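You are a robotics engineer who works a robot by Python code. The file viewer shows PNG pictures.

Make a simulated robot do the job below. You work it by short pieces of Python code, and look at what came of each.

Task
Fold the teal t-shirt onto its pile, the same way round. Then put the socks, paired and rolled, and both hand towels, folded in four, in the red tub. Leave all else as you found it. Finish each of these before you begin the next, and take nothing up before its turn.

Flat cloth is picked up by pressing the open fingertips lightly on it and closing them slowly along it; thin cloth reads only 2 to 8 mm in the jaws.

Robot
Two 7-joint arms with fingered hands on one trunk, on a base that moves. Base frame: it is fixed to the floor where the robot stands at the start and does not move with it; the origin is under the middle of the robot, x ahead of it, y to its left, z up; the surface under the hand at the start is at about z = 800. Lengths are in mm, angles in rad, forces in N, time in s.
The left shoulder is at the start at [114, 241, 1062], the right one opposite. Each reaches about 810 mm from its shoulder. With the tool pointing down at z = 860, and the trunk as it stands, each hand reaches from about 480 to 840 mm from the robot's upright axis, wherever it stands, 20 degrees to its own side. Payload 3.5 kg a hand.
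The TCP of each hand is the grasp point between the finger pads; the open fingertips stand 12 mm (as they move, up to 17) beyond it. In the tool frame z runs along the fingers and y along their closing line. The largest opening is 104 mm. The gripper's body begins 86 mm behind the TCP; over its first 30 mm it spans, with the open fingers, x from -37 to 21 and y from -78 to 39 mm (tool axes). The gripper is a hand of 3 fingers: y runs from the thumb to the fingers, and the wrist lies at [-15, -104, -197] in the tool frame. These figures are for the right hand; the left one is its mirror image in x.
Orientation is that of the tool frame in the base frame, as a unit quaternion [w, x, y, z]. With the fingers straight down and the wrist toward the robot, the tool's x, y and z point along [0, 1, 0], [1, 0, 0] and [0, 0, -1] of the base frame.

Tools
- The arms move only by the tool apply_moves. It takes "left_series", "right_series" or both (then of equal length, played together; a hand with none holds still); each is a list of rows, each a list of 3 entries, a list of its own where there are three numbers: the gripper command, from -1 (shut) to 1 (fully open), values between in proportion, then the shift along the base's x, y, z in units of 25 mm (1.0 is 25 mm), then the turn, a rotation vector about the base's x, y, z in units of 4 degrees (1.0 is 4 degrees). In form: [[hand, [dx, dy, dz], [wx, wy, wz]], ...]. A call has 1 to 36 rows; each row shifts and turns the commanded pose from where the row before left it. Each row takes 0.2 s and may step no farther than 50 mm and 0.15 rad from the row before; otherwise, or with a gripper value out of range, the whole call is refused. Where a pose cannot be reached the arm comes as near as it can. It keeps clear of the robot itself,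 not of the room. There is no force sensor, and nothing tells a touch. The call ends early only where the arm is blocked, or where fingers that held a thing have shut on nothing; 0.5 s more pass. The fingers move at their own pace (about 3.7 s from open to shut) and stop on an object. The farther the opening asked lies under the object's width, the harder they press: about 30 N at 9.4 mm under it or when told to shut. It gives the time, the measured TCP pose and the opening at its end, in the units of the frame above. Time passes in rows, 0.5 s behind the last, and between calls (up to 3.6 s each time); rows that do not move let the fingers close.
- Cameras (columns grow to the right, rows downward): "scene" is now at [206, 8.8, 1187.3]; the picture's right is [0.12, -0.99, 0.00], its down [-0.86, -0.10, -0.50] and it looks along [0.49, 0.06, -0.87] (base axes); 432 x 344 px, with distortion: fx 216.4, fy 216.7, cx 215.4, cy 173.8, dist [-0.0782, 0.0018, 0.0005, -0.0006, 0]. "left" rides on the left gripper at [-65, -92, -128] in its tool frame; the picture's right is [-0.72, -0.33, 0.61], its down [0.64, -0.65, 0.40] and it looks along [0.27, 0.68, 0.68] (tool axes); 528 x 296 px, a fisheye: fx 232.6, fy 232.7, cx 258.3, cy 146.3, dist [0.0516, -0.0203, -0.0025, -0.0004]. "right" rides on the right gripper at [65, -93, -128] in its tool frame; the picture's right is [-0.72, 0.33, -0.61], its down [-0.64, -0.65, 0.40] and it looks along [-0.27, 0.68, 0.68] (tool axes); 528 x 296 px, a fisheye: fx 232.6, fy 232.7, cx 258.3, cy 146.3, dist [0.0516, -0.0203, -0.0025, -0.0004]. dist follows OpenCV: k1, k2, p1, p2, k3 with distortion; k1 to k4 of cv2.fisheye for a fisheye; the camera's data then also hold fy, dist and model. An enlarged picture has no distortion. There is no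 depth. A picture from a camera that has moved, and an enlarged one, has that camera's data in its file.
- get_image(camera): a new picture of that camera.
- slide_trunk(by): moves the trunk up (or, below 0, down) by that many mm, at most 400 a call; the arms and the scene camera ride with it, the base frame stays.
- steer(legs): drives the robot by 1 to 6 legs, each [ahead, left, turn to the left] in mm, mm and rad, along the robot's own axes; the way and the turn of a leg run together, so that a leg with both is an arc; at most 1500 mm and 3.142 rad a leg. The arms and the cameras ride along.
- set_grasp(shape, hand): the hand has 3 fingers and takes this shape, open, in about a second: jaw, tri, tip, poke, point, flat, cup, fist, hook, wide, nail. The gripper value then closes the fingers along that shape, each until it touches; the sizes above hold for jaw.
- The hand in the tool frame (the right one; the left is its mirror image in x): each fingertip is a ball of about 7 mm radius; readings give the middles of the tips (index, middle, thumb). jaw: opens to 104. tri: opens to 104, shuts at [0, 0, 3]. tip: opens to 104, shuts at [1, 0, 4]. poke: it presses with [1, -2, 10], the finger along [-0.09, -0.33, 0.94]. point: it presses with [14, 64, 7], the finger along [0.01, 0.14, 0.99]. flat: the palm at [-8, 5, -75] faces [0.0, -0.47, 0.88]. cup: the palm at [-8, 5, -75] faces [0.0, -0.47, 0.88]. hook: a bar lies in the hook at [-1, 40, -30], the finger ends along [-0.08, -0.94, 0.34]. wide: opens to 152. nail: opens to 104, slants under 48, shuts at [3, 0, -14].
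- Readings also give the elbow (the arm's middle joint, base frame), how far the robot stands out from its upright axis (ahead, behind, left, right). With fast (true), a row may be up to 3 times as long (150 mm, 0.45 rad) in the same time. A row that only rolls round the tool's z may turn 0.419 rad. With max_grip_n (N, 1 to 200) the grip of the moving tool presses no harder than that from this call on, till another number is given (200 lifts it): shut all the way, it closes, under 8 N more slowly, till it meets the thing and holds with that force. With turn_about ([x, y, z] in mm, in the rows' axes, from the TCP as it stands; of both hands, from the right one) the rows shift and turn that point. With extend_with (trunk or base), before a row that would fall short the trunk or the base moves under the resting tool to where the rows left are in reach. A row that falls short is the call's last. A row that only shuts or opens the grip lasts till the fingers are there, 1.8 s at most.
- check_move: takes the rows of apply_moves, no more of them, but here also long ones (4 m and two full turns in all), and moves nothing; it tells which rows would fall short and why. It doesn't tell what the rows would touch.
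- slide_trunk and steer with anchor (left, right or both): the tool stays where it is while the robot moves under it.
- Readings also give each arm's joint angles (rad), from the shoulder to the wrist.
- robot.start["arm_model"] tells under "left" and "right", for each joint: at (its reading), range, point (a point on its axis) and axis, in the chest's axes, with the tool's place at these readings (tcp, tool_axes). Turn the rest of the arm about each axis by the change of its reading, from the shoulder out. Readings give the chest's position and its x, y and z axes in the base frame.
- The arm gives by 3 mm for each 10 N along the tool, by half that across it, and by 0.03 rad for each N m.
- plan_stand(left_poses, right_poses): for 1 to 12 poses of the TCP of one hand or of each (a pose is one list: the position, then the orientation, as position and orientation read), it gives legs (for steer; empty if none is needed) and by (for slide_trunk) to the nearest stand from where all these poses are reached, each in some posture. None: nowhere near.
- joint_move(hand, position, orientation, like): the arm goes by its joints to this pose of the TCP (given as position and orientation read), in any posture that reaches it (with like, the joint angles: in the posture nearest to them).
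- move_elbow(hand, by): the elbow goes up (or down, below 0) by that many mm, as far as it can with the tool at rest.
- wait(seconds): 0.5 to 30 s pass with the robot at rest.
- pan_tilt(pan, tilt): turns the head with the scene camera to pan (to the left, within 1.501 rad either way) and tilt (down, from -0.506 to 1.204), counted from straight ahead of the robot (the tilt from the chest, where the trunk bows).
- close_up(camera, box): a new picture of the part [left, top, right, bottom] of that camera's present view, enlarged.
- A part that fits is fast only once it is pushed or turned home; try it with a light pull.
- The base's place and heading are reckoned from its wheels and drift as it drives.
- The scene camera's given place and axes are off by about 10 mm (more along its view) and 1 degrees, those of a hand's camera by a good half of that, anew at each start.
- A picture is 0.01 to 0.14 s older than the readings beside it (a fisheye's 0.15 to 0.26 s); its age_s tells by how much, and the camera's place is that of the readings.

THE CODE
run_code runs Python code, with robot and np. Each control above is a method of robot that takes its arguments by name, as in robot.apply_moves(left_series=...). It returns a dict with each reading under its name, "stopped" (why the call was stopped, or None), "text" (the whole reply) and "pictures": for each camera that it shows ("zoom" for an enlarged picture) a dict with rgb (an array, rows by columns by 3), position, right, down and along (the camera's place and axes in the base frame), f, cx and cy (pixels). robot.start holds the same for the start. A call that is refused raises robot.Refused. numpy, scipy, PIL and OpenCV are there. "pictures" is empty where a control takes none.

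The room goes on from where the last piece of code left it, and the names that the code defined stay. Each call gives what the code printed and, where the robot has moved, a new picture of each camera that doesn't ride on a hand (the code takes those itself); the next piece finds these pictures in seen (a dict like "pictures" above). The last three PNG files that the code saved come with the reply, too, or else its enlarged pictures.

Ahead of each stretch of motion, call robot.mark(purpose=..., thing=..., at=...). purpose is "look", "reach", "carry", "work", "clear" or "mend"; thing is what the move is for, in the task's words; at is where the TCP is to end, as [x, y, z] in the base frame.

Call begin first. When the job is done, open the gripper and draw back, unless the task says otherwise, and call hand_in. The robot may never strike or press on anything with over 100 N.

Request:
begin()

```text
The code runs in /workdir/runs/start0.
t: 0.0
left_position: [315.9, 465.3, 927.3]
left_orientation: [0.0, 0.707, 0.707, 0.0]
left_grip_width: 103.8
left_shape: jaw
left_fingertips: [[-6.1, 57.9, 2.9], [11.2, 58.4, 4.3], [0.5, -58.0, 2.3]]
left_joint angles: [-0.311, 0.876, 1.372, 2.395, 1.471, -1.778, 0.141]
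left_elbow: [25.0, 490.0, 916.0]
right_position: [465.3, 85.3, 1024.0]
right_orientation: [0.0, 0.707, 0.707, 0.001]
right_grip_width: 103.5
right_shape: jaw
right_fingertips: [[6.1, 57.4, 2.7], [-11.3, 58.7, 3.7], [0.0, -59.1, 2.0]]
right_joint angles: [2.311, -0.01, -1.475, 1.698, -1.733, 1.686, -1.449]
right_elbow: [381.0, -209.0, 1202.0]
trunk travel left (down, up): [-162.0, 593.0]
robot x, y, heading: [-2.2, 3.8, 0.001]
stands out: [540.0, 240.0, 560.0, 290.0]
chest position: [95.2, -0.0, 1067.5]
chest axes: [[0.9644, 0.0, -0.2644], [0.0, 1.0, 0.0], [0.2644, 0.0, 0.9644]]
head pan, tilt: [0.119, 1.051]
at 0 s; pictures: scene
```

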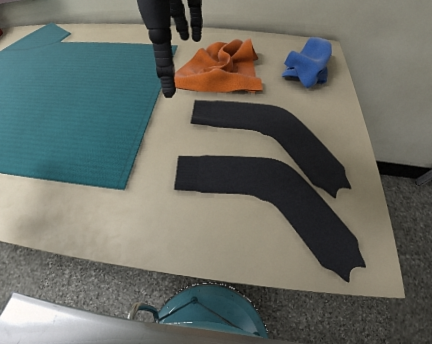

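```python
import json
for k,v in robot.start.items():
    if k=='pictures':
        for c,p in v.items():
            print(c,{a:(b if a!='rgb' else b.shape) for a,b in p.items()})
    else: print(k, v)
print([m for m in dir(robot) if not m.startswith('_')])
from PIL import Image
for c in ['left','right']:
    r=robot.get_image(camera=c)
    p=r['pictures'][c]
    print({a:(b if a!='rgb' else b.shape) for a,b in p.items()})
    Image.fromarray(p['rgb']).resize((1056,592),Image.LANCZOS).save(c+'.png')
```

```text
stopped None
text t: 0.0
left_position: [315.9, 465.3, 927.3]
left_orientation: [0.0, 0.707, 0.707, 0.0]
left_grip_width: 103.8
left_shape: jaw
left_fingertips: [[-6.1, 57.9, 2.9], [11.2, 58.4, 4.3], [0.5, -58.0, 2.3]]
left_joint angles: [-0.311, 0.876, 1.372, 2.395, 1.471, -1.778, 0.141]
left_elbow: [25.0, 490.0, 916.0]
right_position: [465.3, 85.3, 1024.0]
right_orientation: [0.0, 0.707, 0.707, 0.001]
right_grip_width: 103.5
right_shape: jaw
right_fingertips: [[6.1, 57.4, 2.7], [-11.3, 58.7, 3.7], [0.0, -59.1, 2.0]]
right_joint angles: [2.311, -0.01, -1.475, 1.698, -1.733, 1.686, -1.449]
right_elbow: [381.0, -209.0, 1202.0]
trunk travel left (down, up): [-162.0, 593.0]
robot x, y, heading: [-2.2, 3.8, 0.001]
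stands out: [540.0, 240.0, 560.0, 290.0]
chest position: [95.2, -0.0, 1067.5]
chest axes: [[0.9644, 0.0, -0.2644], [0.0, 1.0, 0.0], [0.2644, 0.0, 0.9644]]
head pan, tilt: [0.119, 1.051]
t 0.0
left_position [315.9, 465.3, 927.3]
left_orientation [0.0, 0.707, 0.707, 0.0]
left_grip_width 103.8
left_shape jaw
left_fingertips [[-6.1, 57.9, 2.9], [11.2, 58.4, 4.3], [0.5, -58.0, 2.3]]
left_joint angles [-0.311, 0.876, 1.372, 2.395, 1.471, -1.778, 0.141]
left_elbow [25.0, 490.0, 916.0]
right_position [465.3, 85.3, 1024.0]
right_orientation [0.0, 0.707, 0.707, 0.001]
right_grip_width 103.5
right_shape jaw
right_fingertips [[6.1, 57.4, 2.7], [-11.3, 58.7, 3.7], [0.0, -59.1, 2.0]]
right_joint angles [2.311, -0.01, -1.475, 1.698, -1.733, 1.686, -1.449]
right_elbow [381.0, -209.0, 1202.0]
trunk travel left (down, up) [-162.0, 593.0]
robot x, y, heading [-2.2, 3.8, 0.001]
stands out [540.0, 240.0, 560.0, 290.0]
chest position [95.2, -0.0, 1067.5]
chest axes [[0.9644, 0.0, -0.2644], [0.0, 1.0, 0.0], [0.2644, 0.0, 0.9644]]
head pan, tilt [0.119, 1.051]
scene {'position': array([ 206. ,    8.8, 1187.3]), 'right': array([ 0.1184, -0.993 ,  0.    ]), 'down': array([-0.8618, -0.1028, -0.4967]), 'along': array([ 0.4932,  0.0588, -0.8679]), 'f': 216.4, 'cx': 215.4, 'cy': 173.8, 'fy': 216.7, 'dist': array([-0.0782,  0.0018,  0.0005, -0.0006,  0.    ]), 'model': 'radial', 'age_s': 0.028, 'rgb': (344, 432, 3)}
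right {'position': array([ 372.4,  151.1, 1152.8]), 'right': array([ 0.3261, -0.7208,  0.6116]), 'down': array([-0.6517, -0.6401, -0.4069]), 'along': array([ 0.6848, -0.266 , -0.6786]), 'f': 232.6, 'cx': 258.3, 'cy': 146.3, 'fy': 232.7, 'dist': array([ 0.0516, -0.0203, -0.0025, -0.0004]), 'model': 'fisheye', 'age_s': 0.227, 'rgb': (296, 528, 3)}
left {'position': array([ 223.6,  399.8, 1055.1]), 'right': array([-0.3264, -0.7189, -0.6137]), 'down': array([-0.6535,  0.6407, -0.403 ]), 'along': array([ 0.6829,  0.2696, -0.6789]), 'f': 232.6, 'cx': 258.3, 'cy': 146.3, 'fy': 232.7, 'dist': array([ 0.0516, -0.0203, -0.0025, -0.0004]), 'model': 'fisheye', 'age_s': 0.221, 'rgb': (296, 528, 3)}
arm_model {'left': {'at': [-0.31119, 0.87633, 1.37218, 2.39442, 1.47201, -1.77936, 0.1405], 'range': [[-1.15192, 2.96706], [-0.40143, 2.56563], [-2.56563, 2.56563], [0.03491, 2.51327], [-2.86234, 2.86234], [-2.00713, 2.00713], [-3.00197, 3.00197]], 'point': [[20.0, 173.5, 0.0], [20.0, 240.5, 0.0], [2.3, 310.0, -55.1], [-27.1, 490.3, -164.9], [16.1, 506.3, -83.4], [97.1, 480.3, 85.7], [140.6, 480.3, 52.1]], 'axis': [[0.0, -1.0, 0.0], [0.9519, 0.0, -0.3063], [0.196, -0.7684, 0.6092], [0.8868, -0.1263, -0.4446], [-0.4282, 0.1373, -0.8932], [-0.0855, -0.9901, -0.1113], [-0.7915, -0.0004, 0.6112]], 'slides': [False, False, False, False, False, False, False], 'tcp': [250.0, 465.3, -76.9], 'tool_axes': [[-0.0002, 1.0, 0.0004], [0.9644, 0.0, 0.2643], [0.2643, 0.0004, -0.9644]]}, 'right': {'at': [2.31116, -0.01047, -1.4755, 1.69873, -1.73329, 1.68581, -1.44897], 'range': [[-1.15192, 2.96706], [-0.40143, 2.56563], [-2.56563, 2.56563], [0.03491, 2.51327], [-2.86234, 2.86234], [-2.00713, 2.00713], [-3.00197, 3.00197]], 'point': [[20.0, -173.5, 0.0], [20.0, -240.5, 0.0], [86.8, -239.6, 61.0], [240.6, -208.8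, 205.3], [246.6, -117.0, 222.6], [215.3, 69.7, 218.2], [258.9, 69.8, 184.6]], 'axis': [[0.0, -1.0, 0.0], [0.6746, 0.0, -0.7382], [0.7382, 0.0105, 0.6745], [-0.6708, -0.0951, 0.7355], [-0.1655, 0.9859, -0.0235], [-0.6049, -0.1203, -0.7871], [0.7927, 0.0021, -0.6096]], 'slides': [False, False, False, False, False, False, False], 'tcp': [368.4, 85.3, 55.9], 'tool_axes': [[-0.0009, 1.0, 0.0023], [0.9639, 0.0002, 0.2663], [0.2663, 0.0025, -0.9639]]}}
['Refused', 'start']
{'position': array([ 223.6,  399.8, 1055.1]), 'right': array([-0.3264, -0.7189, -0.6137]), 'down': array([-0.6535,  0.6407, -0.403 ]), 'along': array([ 0.6829,  0.2696, -0.6789]), 'f': 232.6, 'cx': 258.3, 'cy': 146.3, 'fy': 232.7, 'dist': array([ 0.0516, -0.0203, -0.0025, -0.0004]), 'model': 'fisheye', 'age_s': 0.221, 'rgb': (296, 528, 3)}
{'position': array([ 372.4,  151.1, 1152.8]), 'right': array([ 0.3261, -0.7208,  0.6116]), 'down': array([-0.6517, -0.6401, -0.4069]), 'along': array([ 0.6848, -0.266 , -0.6786]), 'f': 232.6, 'cx': 258.3, 'cy': 146.3, 'fy': 232.7, 'dist': array([ 0.0516, -0.0203, -0.0025, -0.0004]), 'model': 'fisheye', 'age_s': 0.227, 'rgb': (296, 528, 3)}
at 0 s; pictures: left.png, right.png
```

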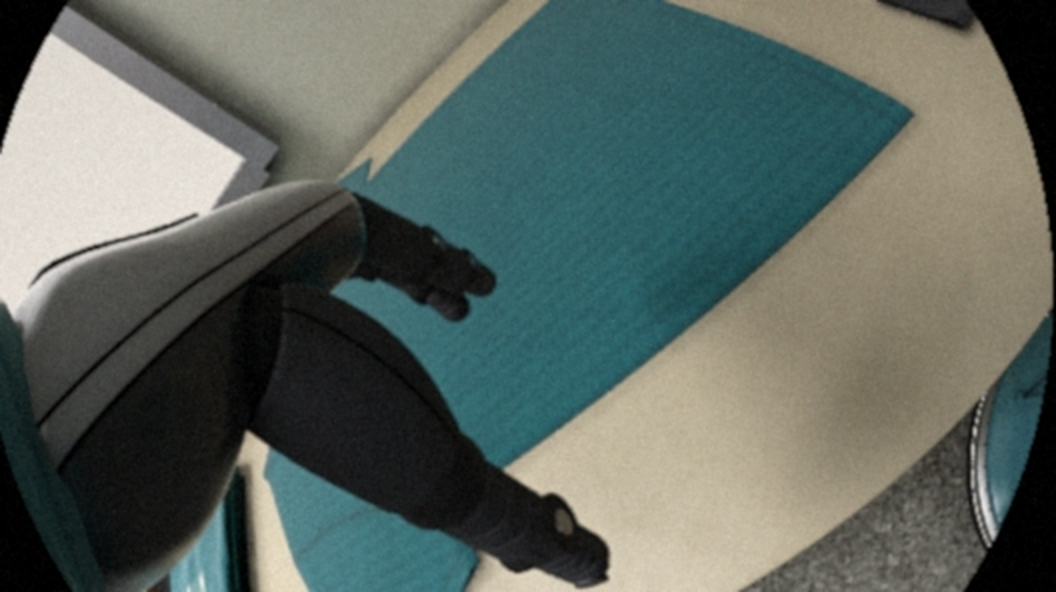

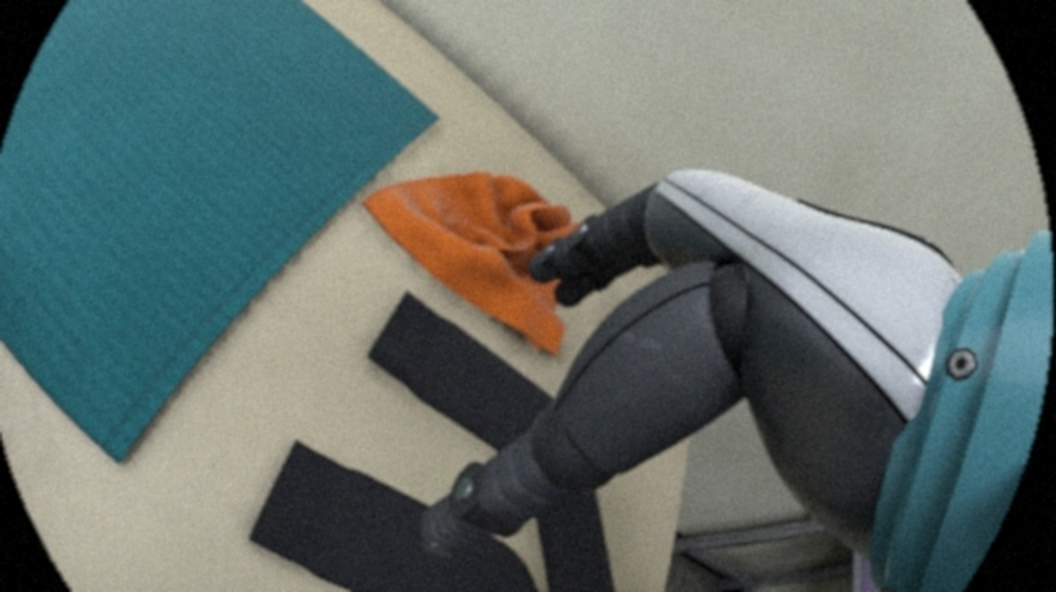

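```python
import cv2, pickle
PICS={}
def save(p,name,s=3):
    im=Image.fromarray(p['rgb']); im.resize((im.width*s,im.height*s),Image.LANCZOS).save(name+'.png')
PICS['s0']=robot.start['pictures']['scene']
robot.mark(purpose='look',thing='pile of t-shirts and red tub',at=[315.9,465.3,927.3])
r=robot.pan_tilt(pan=0.95,tilt=0.6)
print(r['text'])
p=r['pictures'].get('scene') or robot.get_image(camera='scene')['pictures']['scene']
PICS['s1']=p
save(p,'s1')
```

```text
t: 1.6
left_position: [315.9, 465.3, 927.3]
left_orientation: [0.0, 0.707, 0.707, 0.0]
left_grip_width: 103.8
left_shape: jaw
left_fingertips: [[-6.1, 57.9, 2.9], [11.2, 58.4, 4.3], [0.5, -58.0, 2.3]]
left_joint angles: [-0.311, 0.876, 1.372, 2.395, 1.471, -1.778, 0.141]
left_elbow: [25.0, 490.0, 916.0]
right_position: [465.3, 85.3, 1024.0]
right_orientation: [0.0, 0.707, 0.707, 0.001]
right_grip_width: 103.5
right_shape: jaw
right_fingertips: [[6.1, 57.4, 2.7], [-11.3, 58.7, 3.7], [0.0, -59.1, 2.0]]
right_joint angles: [2.311, -0.01, -1.475, 1.698, -1.733, 1.686, -1.449]
right_elbow: [381.0, -209.0, 1202.0]
trunk travel left (down, up): [-162.0, 593.0]
robot x, y, heading: [-2.2, 3.8, 0.001]
stands out: [540.0, 240.0, 560.0, 290.0]
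chest position: [95.2, -0.0, 1067.5]
chest axes: [[0.9644, 0.0, -0.2644], [0.0, 1.0, 0.0], [0.2644, 0.0, 0.9644]]
head pan, tilt: [0.948, 0.599]
at 2 s; pictures: scene, s1.png
```

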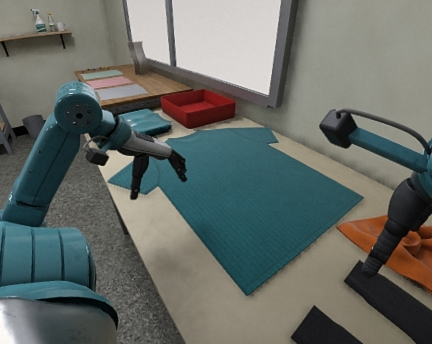

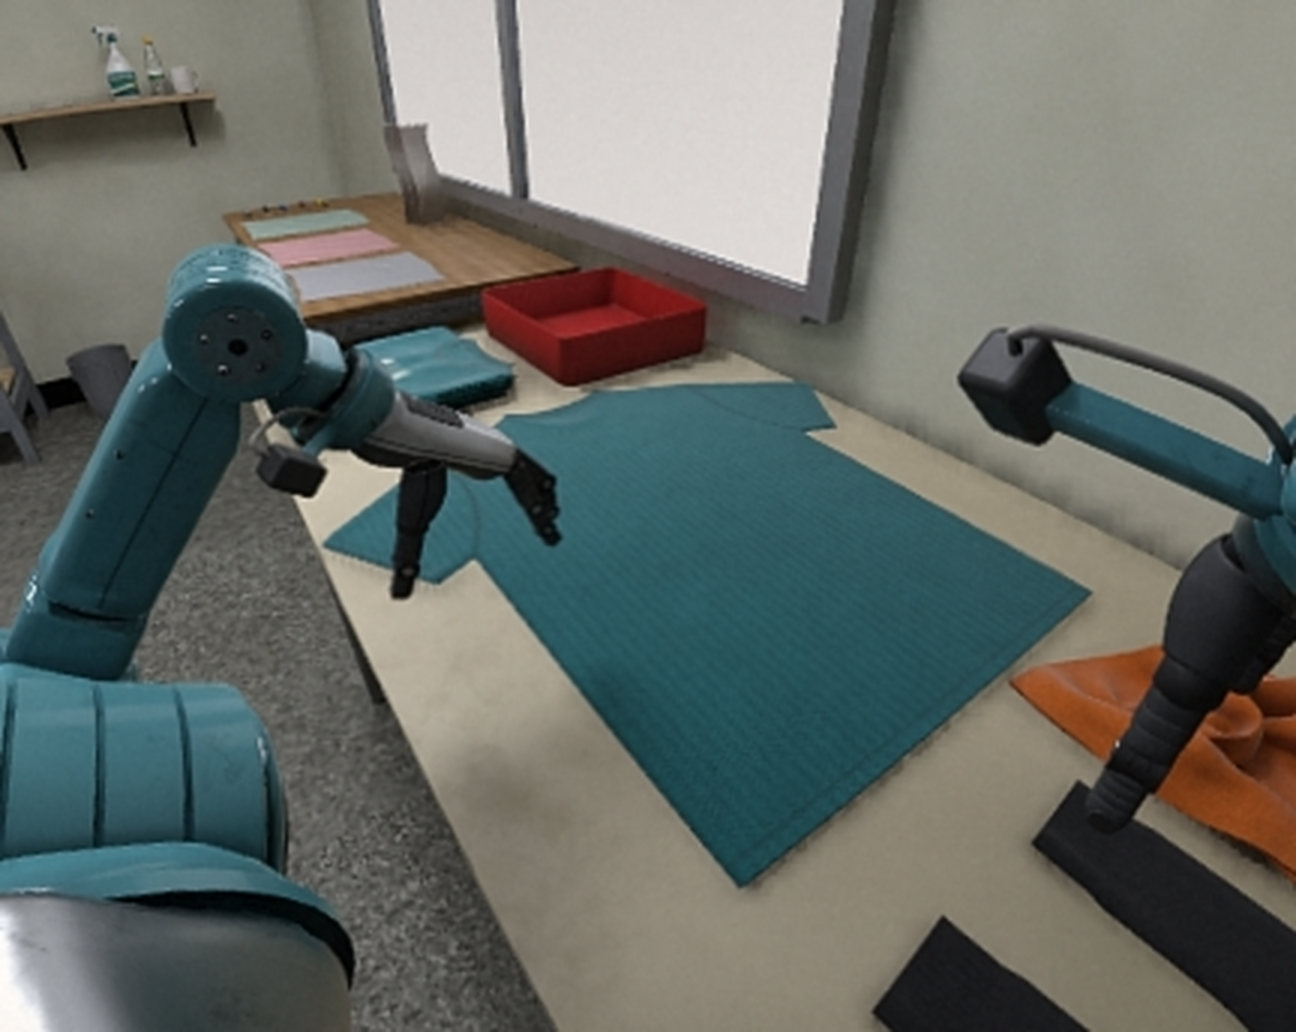

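```python
def proj(p,P):
    P=np.atleast_2d(np.asarray(P,float))
    d=P-np.array(p['position'])
    X=d@np.array(p['right']);Y=d@np.array(p['down']);Z=d@np.array(p['along'])
    f=p['f'];fy=p.get('fy',f);m=p.get('model',None);k=p.get('dist',None)
    if m=='fisheye':
        r=np.hypot(X,Y);th=np.arctan2(r,Z)
        td=th*(1+k[0]*th**2+k[1]*th**4+k[2]*th**6+k[3]*th**8)
        s=td/np.maximum(r,1e-9);x=X*s;y=Y*s
        bad=th>1.35
    else:
        x=X/np.maximum(Z,1e-6);y=Y/np.maximum(Z,1e-6);r2=x*x+y*y
        bad=(Z<=1)|(r2>3.5)
        if k is not None and len(k)>=4:
            rad=1+k[0]*r2+k[1]*r2**2+(k[4] if len(k)>4 else 0)*r2**3
            x,y=x*rad+2*k[2]*x*y+k[3]*(r2+2*x*x), y*rad+k[2]*(r2+2*y*y)+2*k[3]*x*y
    u=f*x+p['cx'];v=fy*y+p['cy']
    u[bad]=-1e4;v[bad]=-1e4
    return np.stack([u,v],1)
def ray(p,uv):
    uv=np.atleast_2d(np.asarray(uv,float))
    K=np.array([[p['f'],0,p['cx']],[0,p.get('fy',p['f']),p['cy']],[0,0,1]])
    m=p.get('model',None);k=p.get('dist',None)
    if m=='fisheye':
        n=cv2.fisheye.undistortPoints(uv.reshape(-1,1,2),K,np.array(k,float)).reshape(-1,2)
    elif k is not None:
        n=cv2.undistortPointsIter(uv.reshape(-1,1,2),K,np.array(k,float),None,None,(3,100,1e-9)).reshape(-1,2)
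    else:
        n=(uv-[p['cx'],p['cy']])/p['f']
    d=n[:,:1]*np.array(p['right'])+n[:,1:]*np.array(p['down'])+np.array(p['along'])
    return d/np.linalg.norm(d,axis=1,keepdims=True)
def hit(p,uv,z=800):
    d=ray(p,uv);o=np.array(p['position'])
    return o+d*((z-o[2])/d[:,2])[:,None]
def top(p,x0,x1,y0,y1,z=800,s=1.0,grid=100,name=None,gamma=1.0):
    # picture: up=+x, left=+y
    xs=np.arange(x1,x0,-1/s);ys=np.arange(y1,y0,-1/s)
    Xg,Yg=np.meshgrid(xs,ys,indexing='ij')
    uv=proj(p,np.stack([Xg.ravel(),Yg.ravel(),np.full(Xg.size,z)],1)).astype(np.float32)
    im=cv2.remap(p['rgb'],uv[:,0].reshape(Xg.shape),uv[:,1].reshape(Xg.shape),cv2.INTER_CUBIC)
    if gamma!=1: im=(255*(im/255.)**gamma).astype(np.uint8)
    im=np.ascontiguousarray(im)
    if grid:
        ov=im.copy()
        for x in range(int(np.ceil(x0/grid))*grid,int(x1)+1,grid):
            r=int(round((x1-x)*s));cv2.line(ov,(0,r),(im.shape[1],r),(255,255,0),1)
        for y in range(int(np.ceil(y0/grid))*grid,int(y1)+1,grid):
            c=int(round((y1-y)*s));cv2.line(ov,(c,0),(c,im.shape[0]),(255,255,0),1)
        im=cv2.addWeighted(im,0.7,ov,0.3,0)
        for x in range(int(np.ceil(x0/grid))*grid,int(x1)+1,grid):
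            r=int(round((x1-x)*s));cv2.putText(im,str(x),(2,r-2),0,0.4,(255,255,255),1)
        for y in range(int(np.ceil(y0/grid))*grid,int(y1)+1,grid):
            c=int(round((y1-y)*s));cv2.putText(im,str(y),(c+2,12),0,0.4,(255,255,255),1)
    if name: Image.fromarray(im).save(name+'.png')
    return im
top(PICS['s0'],100,1100,-500,900,name='t0')
top(PICS['s1'],100,1100,-100,1600,name='t1',s=0.9)
r=robot.close_up(camera='scene',box=[105,85,195,150])
PICS['z1']=r['pictures']['zoom'];print({a:(b if a!='rgb' else b.shape) for a,b in PICS['z1'].items()})
save(PICS['z1'],'z1',2)
```

```text
{'position': array([ 191.5,   81.9, 1227.5]), 'right': array([ 0.812 , -0.5836,  0.    ]), 'down': array([-0.3292, -0.458 , -0.8257]), 'along': array([ 0.4819,  0.6705, -0.5641]), 'f': 994.4, 'cx': 525.7, 'cy': 437.5, 'age_s': 0.049, 'rgb': (343, 432, 3)}
at 2 s; pictures: t0.png, t1.png, z1.png
```

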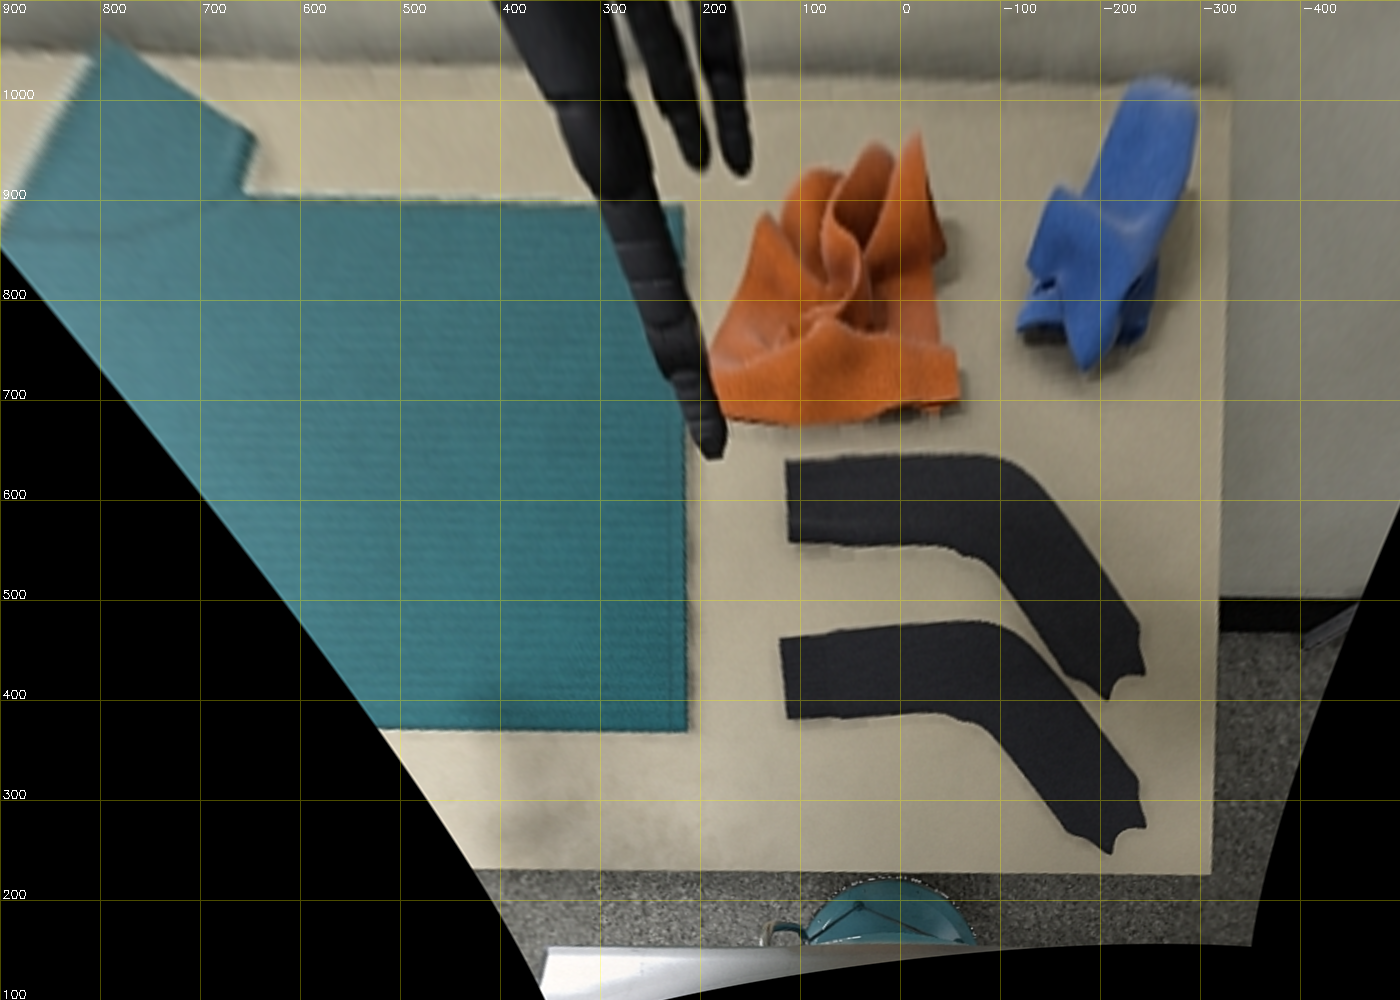

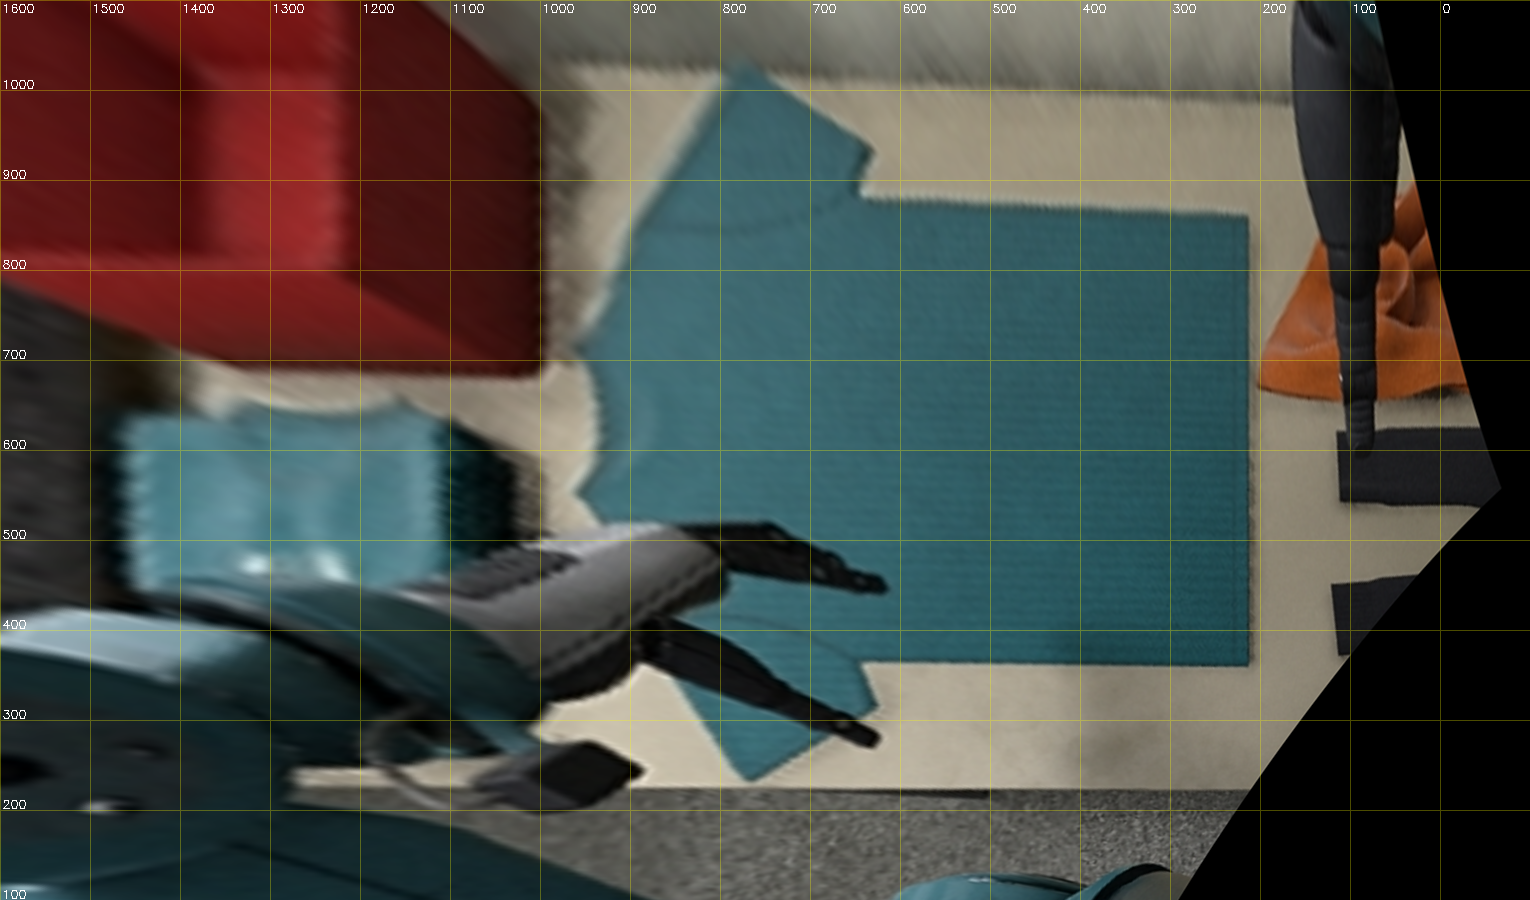

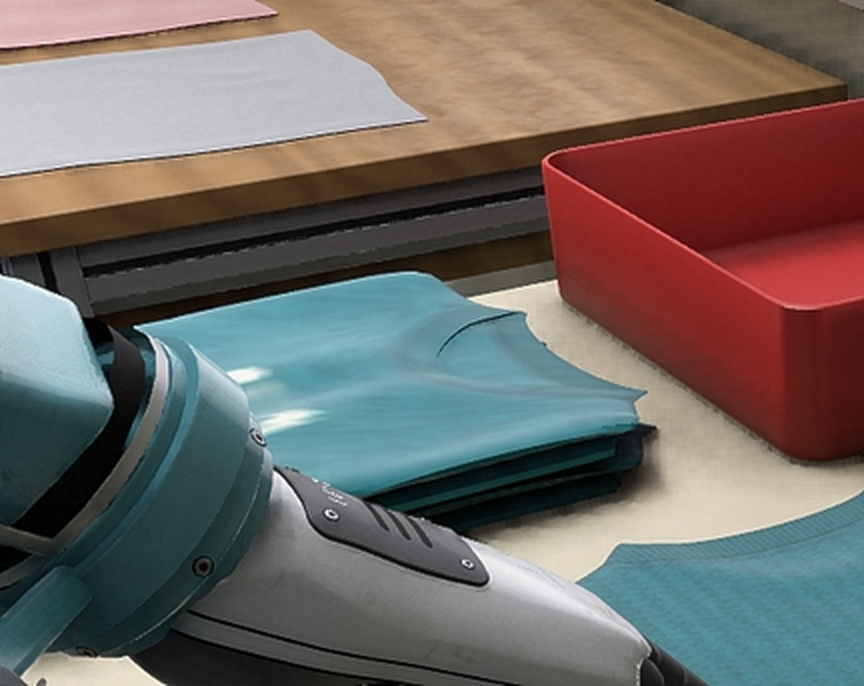

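```python
r=robot.close_up(camera='scene',box=[160,110,240,170]); PICS['z2']=r['pictures']['zoom']; save(PICS['z2'],'z2',2)
r=robot.close_up(camera='scene',box=[70,50,160,115]); PICS['z3']=r['pictures']['zoom']; save(PICS['z3'],'z3',2)
r=robot.close_up(camera='scene',box=[215,110,295,170]); PICS['z4']=r['pictures']['zoom']; save(PICS['z4'],'z4',2)
```

```text
at 2 s; pictures: z2.png, z3.png, z4.png
```

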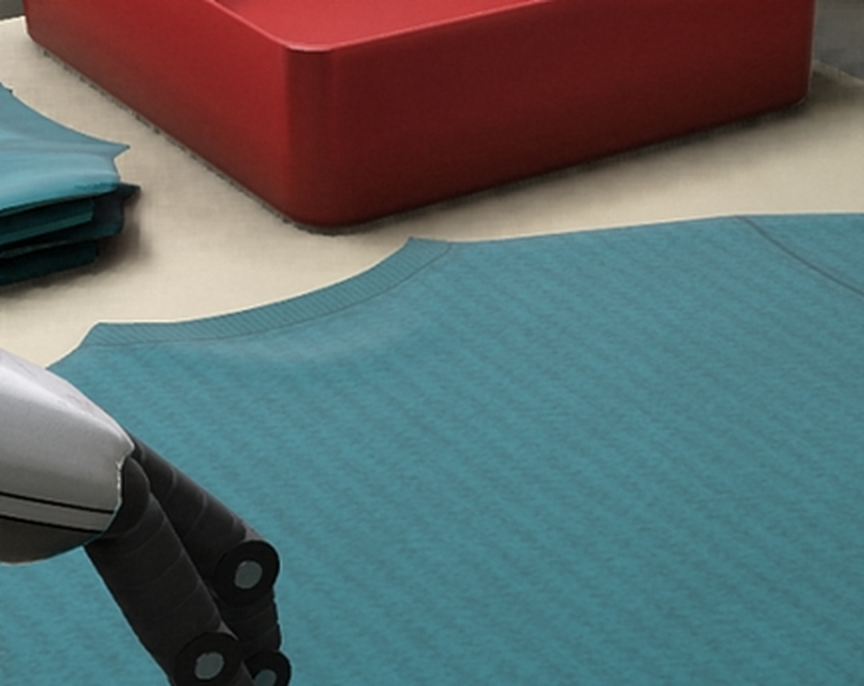

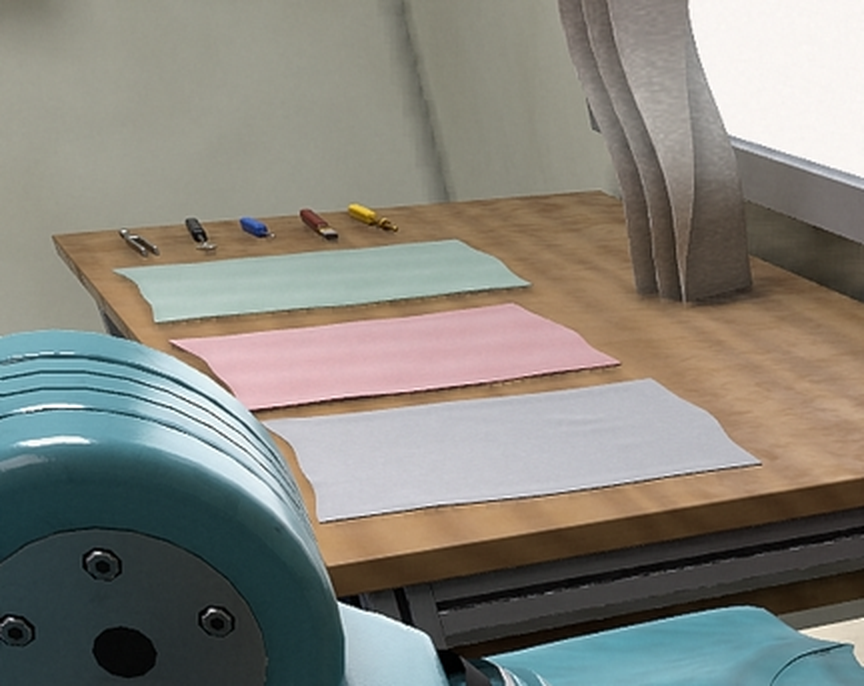

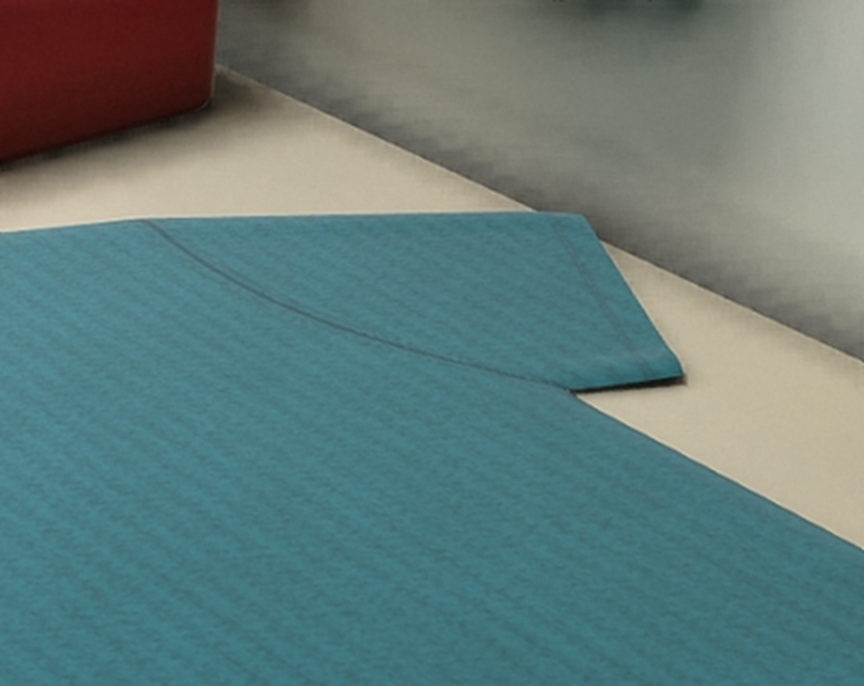

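```python
PICS['l0']=robot.get_image(camera='left')['pictures']['left']
PICS['r0']=robot.get_image(camera='right')['pictures']['right']
def tri(obs):
    A=np.zeros((3,3));b=np.zeros(3)
    for p,uv in obs:
        d=ray(p,uv)[0];M=np.eye(3)-np.outer(d,d);A+=M;b+=M@np.array(p['position'])
    X=np.linalg.solve(A,b)
    e=[np.linalg.norm(np.cross(ray(p,uv)[0],X-np.array(p['position']))) for p,uv in obs]
    return X.round(1),np.round(e,1)
h=lambda u,v,s=2:((u+.5)/s-.5,(v+.5)/s-.5)
print(tri([(PICS['l0'],h(914,115)),(PICS['r0'],h(121,464))]))
print(tri([(PICS['l0'],h(914,115)),(PICS['r0'],h(121,464)),(PICS['s0'],(125,189)),(PICS['s1'],h(742,887,3))]))
print(tri([(PICS['r0'],h(438,118)),(PICS['s0'],(177,46)),(PICS['s1'],h(1092,593,3))]))
print(tri([(PICS['r0'],h(297,441)),(PICS['s0'],(178,156)),(PICS['s1'],h(944,916,3))]))
a=top(PICS['l0'],150,1100,-100,1100,s=0.8);b=top(PICS['r0'],150,1100,-350,700,s=0.8)
Image.fromarray(np.hstack([a,b])).save('tt.png')
qd=[0,0.7071,0.7071,0]
for x in [380,480,760,850,880]:
    print(x,robot.plan_stand(left_poses=[[x,860,803]+qd],right_poses=[[x,260,803]+qd]))
```

```text
(array([364.8, 205.2, 799.9]), array([3.2, 3.2]))
(array([363.8, 208.2, 804.3]), array([4.2, 4.3, 3.8, 5.1]))
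(array([862. , 212.7, 806.3]), array([2.7, 8.4, 7.3]))
(array([457.8, 119.1, 799.9]), array([4.2, 2.8, 5.4]))
380 {'stopped': None, 'text': 'legs: [[0.0, 225.0, 0.0]]\nby: 0.0', 'legs': [[0.0, 225.0, 0.0]], 'by': 0.0, 'pictures': {}}
480 {'stopped': None, 'text': 'legs: [[0.0, 300.0, 0.0]]\nby: 0.0', 'legs': [[0.0, 300.0, 0.0]], 'by': 0.0, 'pictures': {}}
760 {'stopped': None, 'text': 'legs: [[150.0, 525.0, 0.0]]\nby: 100.0', 'legs': [[150.0, 525.0, 0.0]], 'by': 100.0, 'pictures': {}}
850 {'stopped': None, 'text': 'legs: None\nby: None', 'legs': None, 'by': None, 'pictures': {}}
880 {'stopped': None, 'text': 'legs: None\nby: None', 'legs': None, 'by': None, 'pictures': {}}
at 2 s; pictures: scene, tt.png
```

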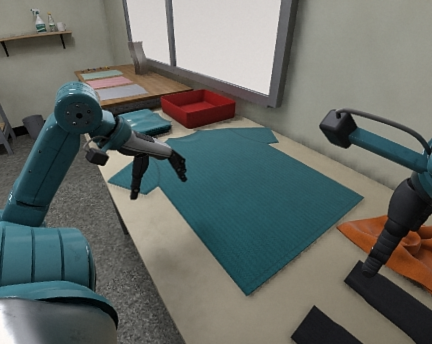

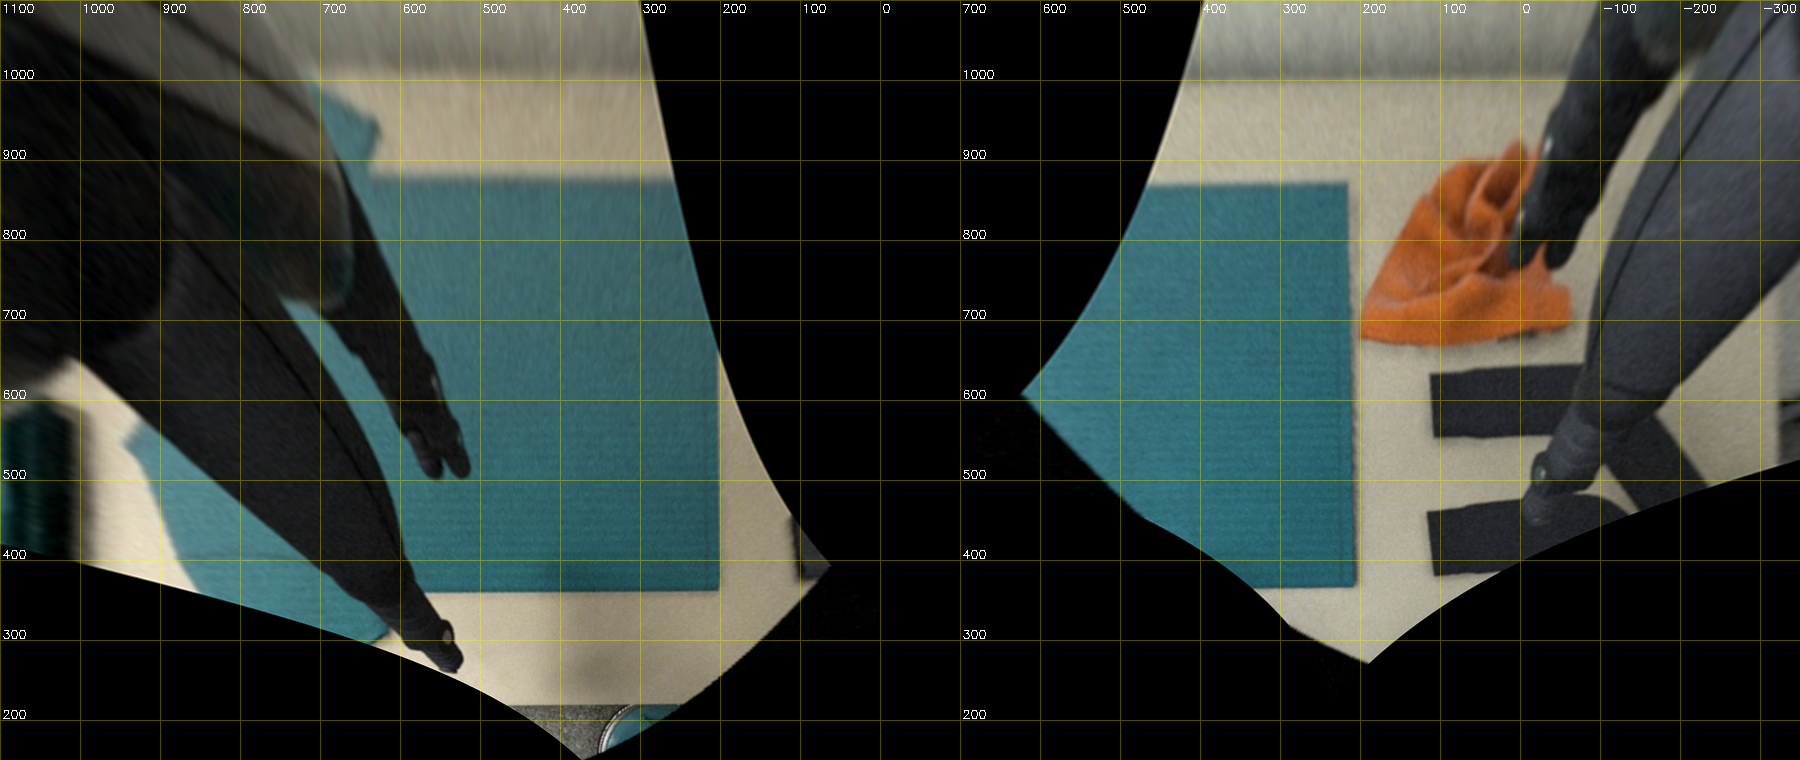

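```python
from scipy.spatial.transform import Rotation as Ro, Slerp
from scipy.optimize import least_squares
AM=robot.start['arm_model']
def q2R(q): return Ro.from_quat([q[1],q[2],q[3],q[0]])
def R2q(R): q=R.as_quat(); return [q[3],q[0],q[1],q[2]]
def rod(a,t):
    a=np.asarray(a,float);a=a/np.linalg.norm(a);K=np.array([[0,-a[2],a[1]],[a[2],0,-a[0]],[-a[1],a[0],0]])
    return np.eye(3)+np.sin(t)*K+(1-np.cos(t))*K@K
def fk(hand,q,chest=None,pts=False):
    m=AM[hand];R=np.eye(3);t=np.zeros(3);P=[]
    for i in range(7):
        p=np.array(m['point'][i]);P.append(R@p+t)
        Ri=rod(m['axis'][i],q[i]-m['at'][i]);ti=p-Ri@p
        t=R@ti+t;R=R@Ri
    pos=R@np.array(m['tcp'])+t;Rt=R@np.array(m['tool_axes']).T
    if chest is not None:
        cp,cA=chest;pos=cp+cA.T@pos;Rt=cA.T@Rt;P=[cp+cA.T@p for p in P]
    return (pos,Rt,np.array(P)) if pts else (pos,Rt)
def chest_of(r): return np.array(r['chest position']),np.array(r['chest axes'])
ST=dict(robot.start)
for hnd in ['left','right']:
    print(fk(hnd,ST[hnd+'_joint angles'],chest_of(ST),True))
def ik(hand,pos,R,chest,q0,w=0.02,marg=0.03):
    rg=np.array(AM[hand]['range']);Rm=R.as_matrix()
    q0=np.clip(q0,rg[:,0]+marg+1e-4,rg[:,1]-marg-1e-4)
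    def f(q):
        p,Rt=fk(hand,q,chest)
        return np.r_[p-pos,300*Ro.from_matrix(Rt@Rm.T).as_rotvec(),w*50*(q-q0)]
    s=least_squares(f,q0,bounds=(rg[:,0]+marg,rg[:,1]-marg),max_nfev=60)
    return s.x,np.linalg.norm(s.fun[:3]),np.linalg.norm(s.fun[3:6])/300
RD=q2R([0,0.70711,0.70711,0])
def ori(yaw=0,pitch=0,roll=0):
    # yaw deg about z (left +); pitch deg: fingers lean forward (+); roll about heading
    return Ro.from_euler('z',yaw,degrees=True)*Ro.from_euler('x',roll,degrees=True)*Ro.from_euler('y',-pitch,degrees=True)*RD
print(ori(0,30).as_matrix().round(2))
ch=chest_of(ST)
for pitch in [0,20,40]:
  for y in [200,320]:
    out=[]
    q=ST['left_joint angles']
    for x in range(300,950,50):
        q,e,er=ik('left',np.array([x,y,800.]),ori(0,pitch),ch,q)
        out.append((x,round(e)))
    print(pitch,y,out)
```

```text
(array([316.25368251, 465.30296036, 927.33482712]), array([[-8.26524042e-04,  9.99946866e-01,  1.51378232e-03],
       [ 9.99999493e-01,  7.38237422e-04,  6.91627626e-04],
       [ 7.29016289e-04,  1.51429274e-03, -9.99946980e-01]]), array([[ 114.488     ,  173.5       , 1062.212     ],
       [ 114.488     ,  240.5       , 1062.212     ],
       [  82.84634541,  309.98089808, 1013.728232  ],
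       [  25.45178495,  490.24277374,  915.54634141],
       [  88.65887254,  506.21782172,  982.73217925],
       [ 211.45978279,  480.16829363, 1124.40885289],
       [ 244.59799592,  480.20551704, 1080.55693083]]))
(array([ 465.44826673,   85.21118082, 1024.22215788]), array([[ 6.63306573e-04,  9.99995493e-01,  1.46935393e-03],
       [ 9.99997617e-01, -7.23077335e-04,  3.27134359e-03],
       [ 3.22888980e-03,  1.46649147e-03, -9.99993504e-01]]), array([[ 114.488     , -173.5       , 1062.212     ],
       [ 114.488     , -240.5       , 1062.212     ],
       [ 195.04527333, -239.64251689, 1103.36577945],
       [ 381.54504559, -208.94302831, 1201.85345286],
       [ 391.98604873, -117.16672732, 1217.03954662],
       [ 360.79443337,   69.5553988 , 1221.2639639 ],
       [ 393.93665043,   69.65880391, 1177.31585633]]))
[[ 0.    0.87  0.5 ]
 [ 1.    0.    0.  ]
 [ 0.    0.5  -0.87]]
0 200 [(300, 105), (350, 72), (400, 37), (450, 1), (500, 0), (550, 0), (600, 0), (650, 0), (700, 0), (750, 0), (800, 2), (850, 39), (900, 77)]
0 320 [(300, 71), (350, 49), (400, 21), (450, 0), (500, 0), (550, 0), (600, 0), (650, 0), (700, 0), (750, 0), (800, 7), (850, 43), (900, 81)]
20 200 [(300, 91), (350, 94), (400, 76), (450, 37), (500, 0), (550, 0), (600, 0), (650, 0), (700, 0), (750, 0), (800, 0), (850, 0), (900, 42)]
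20 320 [(300, 65), (350, 60), (400, 43), (450, 16), (500, 0), (550, 0), (600, 0), (650, 0), (700, 0), (750, 0), (800, 0), (850, 5), (900, 47)]
40 200 [(300, 40), (350, 42), (400, 35), (450, 18), (500, 0), (550, 0), (600, 0), (650, 0), (700, 0), (750, 0), (800, 0), (850, 0), (900, 23)]
40 320 [(300, 26), (350, 26), (400, 19), (450, 3), (500, 0), (550, 0), (600, 0), (650, 0), (700, 0), (750, 0), (800, 0), (850, 0), (900, 29)]
at 2 s; pictures: none, as the robot has not moved
```

```python
def rows_to(hand,pos,R,st=None,g=1,n=1):
    st=st or ST
    d=(np.array(pos)-np.array(st[hand+'_position']))/25/n
    w=np.degrees((R*q2R(st[hand+'_orientation']).inv()).as_rotvec())/4/n
    return [[g,d.tolist(),w.tolist()]]*n
for P,o in [([750,300,830],ori()),([800,300,830],ori()),([860,300,830],ori()),([860,300,830],ori(0,30))]:
    r=robot.check_move(left_series=rows_to('left',P,o,n=10))
    print(P,r['text'],'\n')
for P,o in [([700,-300,830],ori()),([860,-300,830],ori(0,30))]:
    r=robot.check_move(right_series=rows_to('right',P,o,n=10))
    print(P,r['text'],'\n')
```

```text
[750, 300, 830] every row is in reach
left fingertips at the last pose, as now bent (base frame): [[808.0, 294.0, 827.0], [809.0, 311.0, 826.0], [691.0, 300.0, 828.0]] 

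[800, 300, 830] left hand would fall short: row 10 (row 10: joint 1, 2 at its end (1 is at the shoulder); short by 49.0 mm and 0.0 rad; the last pose is in reach with the trunk moved by -150.0 mm; with extend_with the robot looks for a place from which the rows are in reach)
left fingertips at the last pose, as now bent (base frame): [[858.0, 294.0, 827.0], [859.0, 311.0, 826.0], [741.0, 300.0, 828.0]] 

[860, 300, 830] left hand would fall short: row 9, 10 (row 9: joint 1, 2 at its end (1 is at the shoulder); short by 50.0 mm and 0.0 rad; no clear posture reaches the last pose from here; it does with the base 100.0 mm ahead and 0.0 to the left and the trunk moved by -150.0; with extend_with the robot looks for a place from which the rows are in reach)
left fingertips at the last pose, as now bent (base frame): [[918.0, 294.0, 827.0], [919.0, 311.0, 826.0], [801.0, 300.0, 828.0]] 

[860, 300, 830] every row is in reach
left fingertips at the last pose, as now bent (base frame): [[912.0, 294.0, 857.0], [913.0, 311.0, 856.0], [810.0, 300.0, 799.0]] 

[700, -300, 830] every row is in reach
right fingertips at the last pose, as now bent (base frame): [[758.0, -294.0, 827.0], [759.0, -311.0, 826.0], [641.0, -300.0, 828.0]] 

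[860, -300, 830] every row is in reach
right fingertips at the last pose, as now bent (base frame): [[912.0, -294.0, 856.0], [913.0, -311.0, 856.0], [810.0, -300.0, 799.0]]
at 2 s; pictures: scene
```

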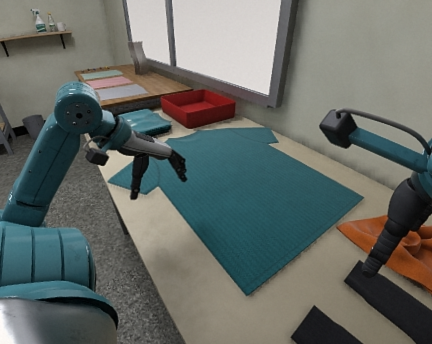

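```python
def upd(r):
    global ST
    for k,v in r.items():
        if k!='pictures': ST[k]=v
    return r
def brief(r=None):
    r=r or ST
    print('t',r['t'],'stopped',r.get('stopped'),'base',r['robot x, y, heading'],'chest',r['chest position'],'trunk',r['trunk travel left (down, up)'])
    for hd in ['left','right']:
        print(' ',hd,r[hd+'_position'],r[hd+'_orientation'],'w',r[hd+'_grip_width'],'q',r[hd+'_joint angles'],'elb',r[hd+'_elbow'])
def pic(c='scene'): return robot.get_image(camera=c)['pictures'][c]
robot.mark(purpose='look',thing='floor beside the table',at=ST['left_position'])
r=upd(robot.pan_tilt(pan=1.5,tilt=0.6))
PICS['s2']=pic();save(PICS['s2'],'s2')
```

```text
at 3 s; pictures: scene, s2.png
```

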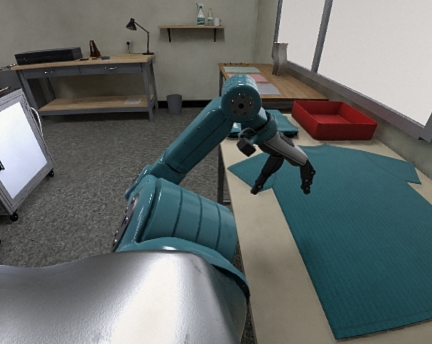

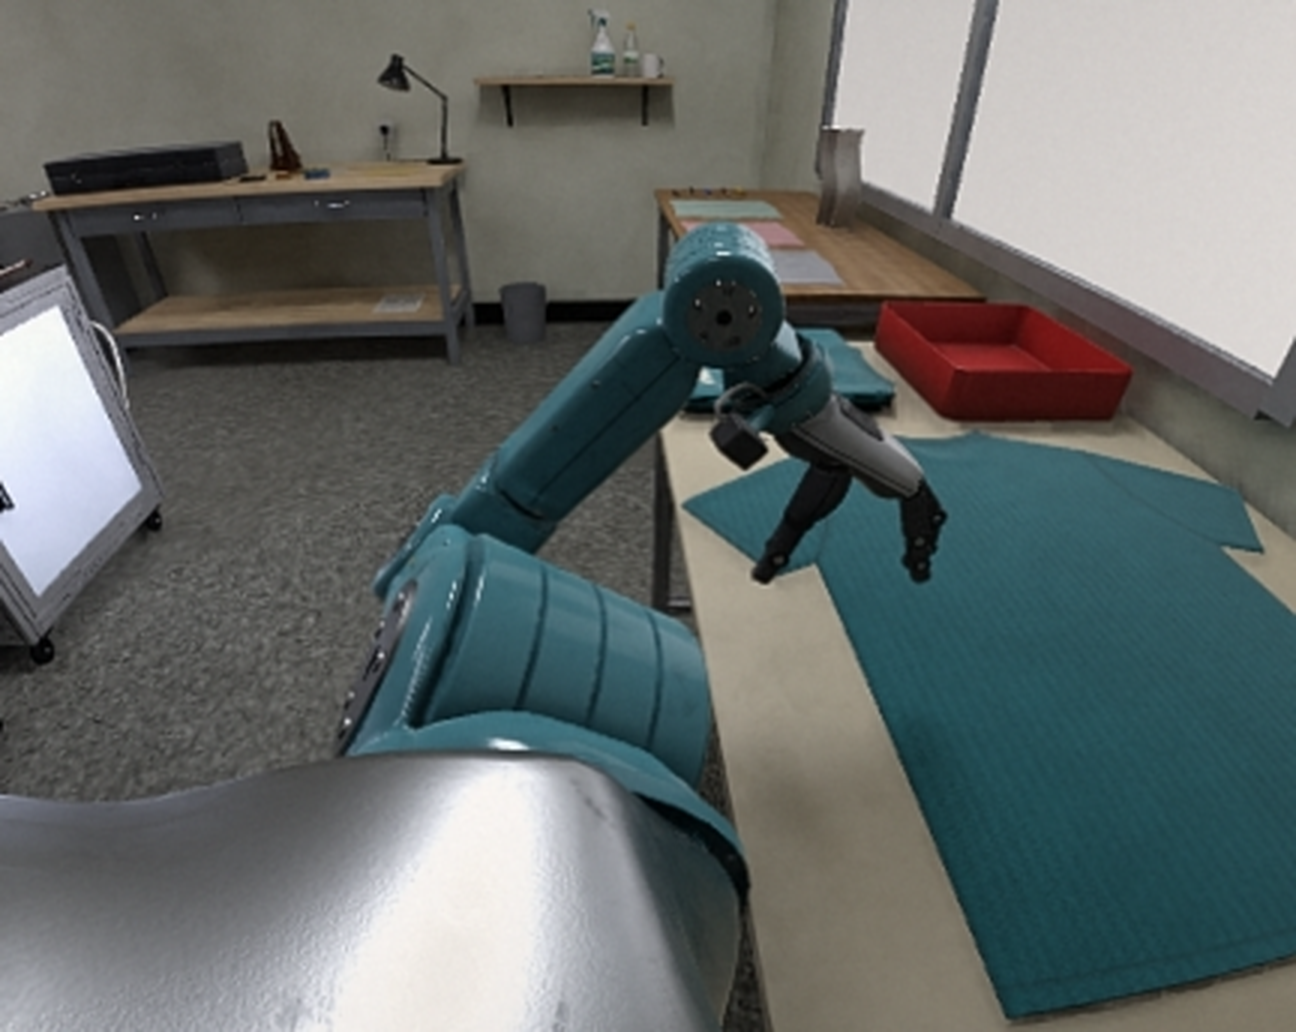

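```python
p=PICS['s2']
print(hit(p,[h(42,662,3),h(155,530,3),h(0,735,3),h(662,612,3)],0).round())
print(hit(p,[h(683,505,3),h(817,566,3),h(1008,1020,3),h(1238,490,3),h(1264,552,3),h(975,432,3),h(690,415,3),h(893,408,3),h(945,420,3),h(1113,420,3)],802).round())
def chest_at(bx,by,hd=0,c=None):
    cp,cA=c or (np.array([97.4,-3.8,1067.5]),np.array(robot.start['chest axes']))
    Rz=Ro.from_euler('z',hd).as_matrix()
    return Rz@cp+[bx,by,0],(Rz@cA.T).T
ch=chest_at(-230,500)
ql=ST['left_joint angles'];qr=ST['right_joint angles']
for P in [[262,760,900],[250,760,805],[400,760,1000],[520,760,830]]:
    ql,e,er=ik('left',np.array(P,float),ori(),ch,ql);print(P,ql.round(2),round(e,1),fk('left',ql,ch,True)[2][3].round())
for P in [[300,500,1000],[380,350,950],[380,240,805],[570,240,830]]:
    qr,e,er=ik('right',np.array(P,float),ori(),ch,qr);print(P,qr.round(2),round(e,1),fk('right',qr,ch,True)[2][3].round())
```

```text
[[-1420.  1342.     0.]
 [-1433.  1970.     0.]
 [-1368.  1093.     0.]
 [  278.  1448.     0.]]
[[ 230.  756.  802.]
 [ 359.  627.  802.]
 [ 354.  207.  802.]
 [ 996.  743.  802.]
 [ 908.  609.  802.]
 [ 693.  927.  802.]
 [ 271. 1009.  802.]
 [ 599. 1017.  802.]
 [ 665.  969.  802.]
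 [ 954.  960.  802.]]
[262, 760, 900] [-0.89  1.92  1.26  2.36  1.12 -1.26  1.22] 0.0 [   8. 1011. 1105.]
[250, 760, 805] [-1.12  1.92  1.12  2.39  0.75 -1.14  1.39] 0.0 [  14. 1012. 1073.]
[400, 760, 1000] [-0.89  2.26  1.43  1.67  1.39 -1.28  0.83] 0.0 [  84.  951. 1145.]
[520, 760, 830] [-1.12  2.54  1.1   1.18  1.42 -0.73  0.74] 14.7 [ 147.  887. 1097.]
[300, 500, 1000] [ 2.23  0.25 -1.55  1.79 -1.82  1.58 -1.61] 0.0 [ 163.  208. 1177.]
[380, 350, 950] [ 2.11  0.66 -1.64  1.8  -1.94  1.35 -1.95] 0.0 [ 134.   94. 1129.]
[380, 240, 805] [ 1.86  0.95 -1.8   1.85 -2.21  1.02 -2.  ] 0.0 [  86.   27. 1060.]
[570, 240, 830] [ 1.76  0.23 -1.47  0.37 -1.79  0.89 -2.96] 0.1 [ 186.  214. 1041.]
at 3 s; pictures: none, as the robot has not moved
```

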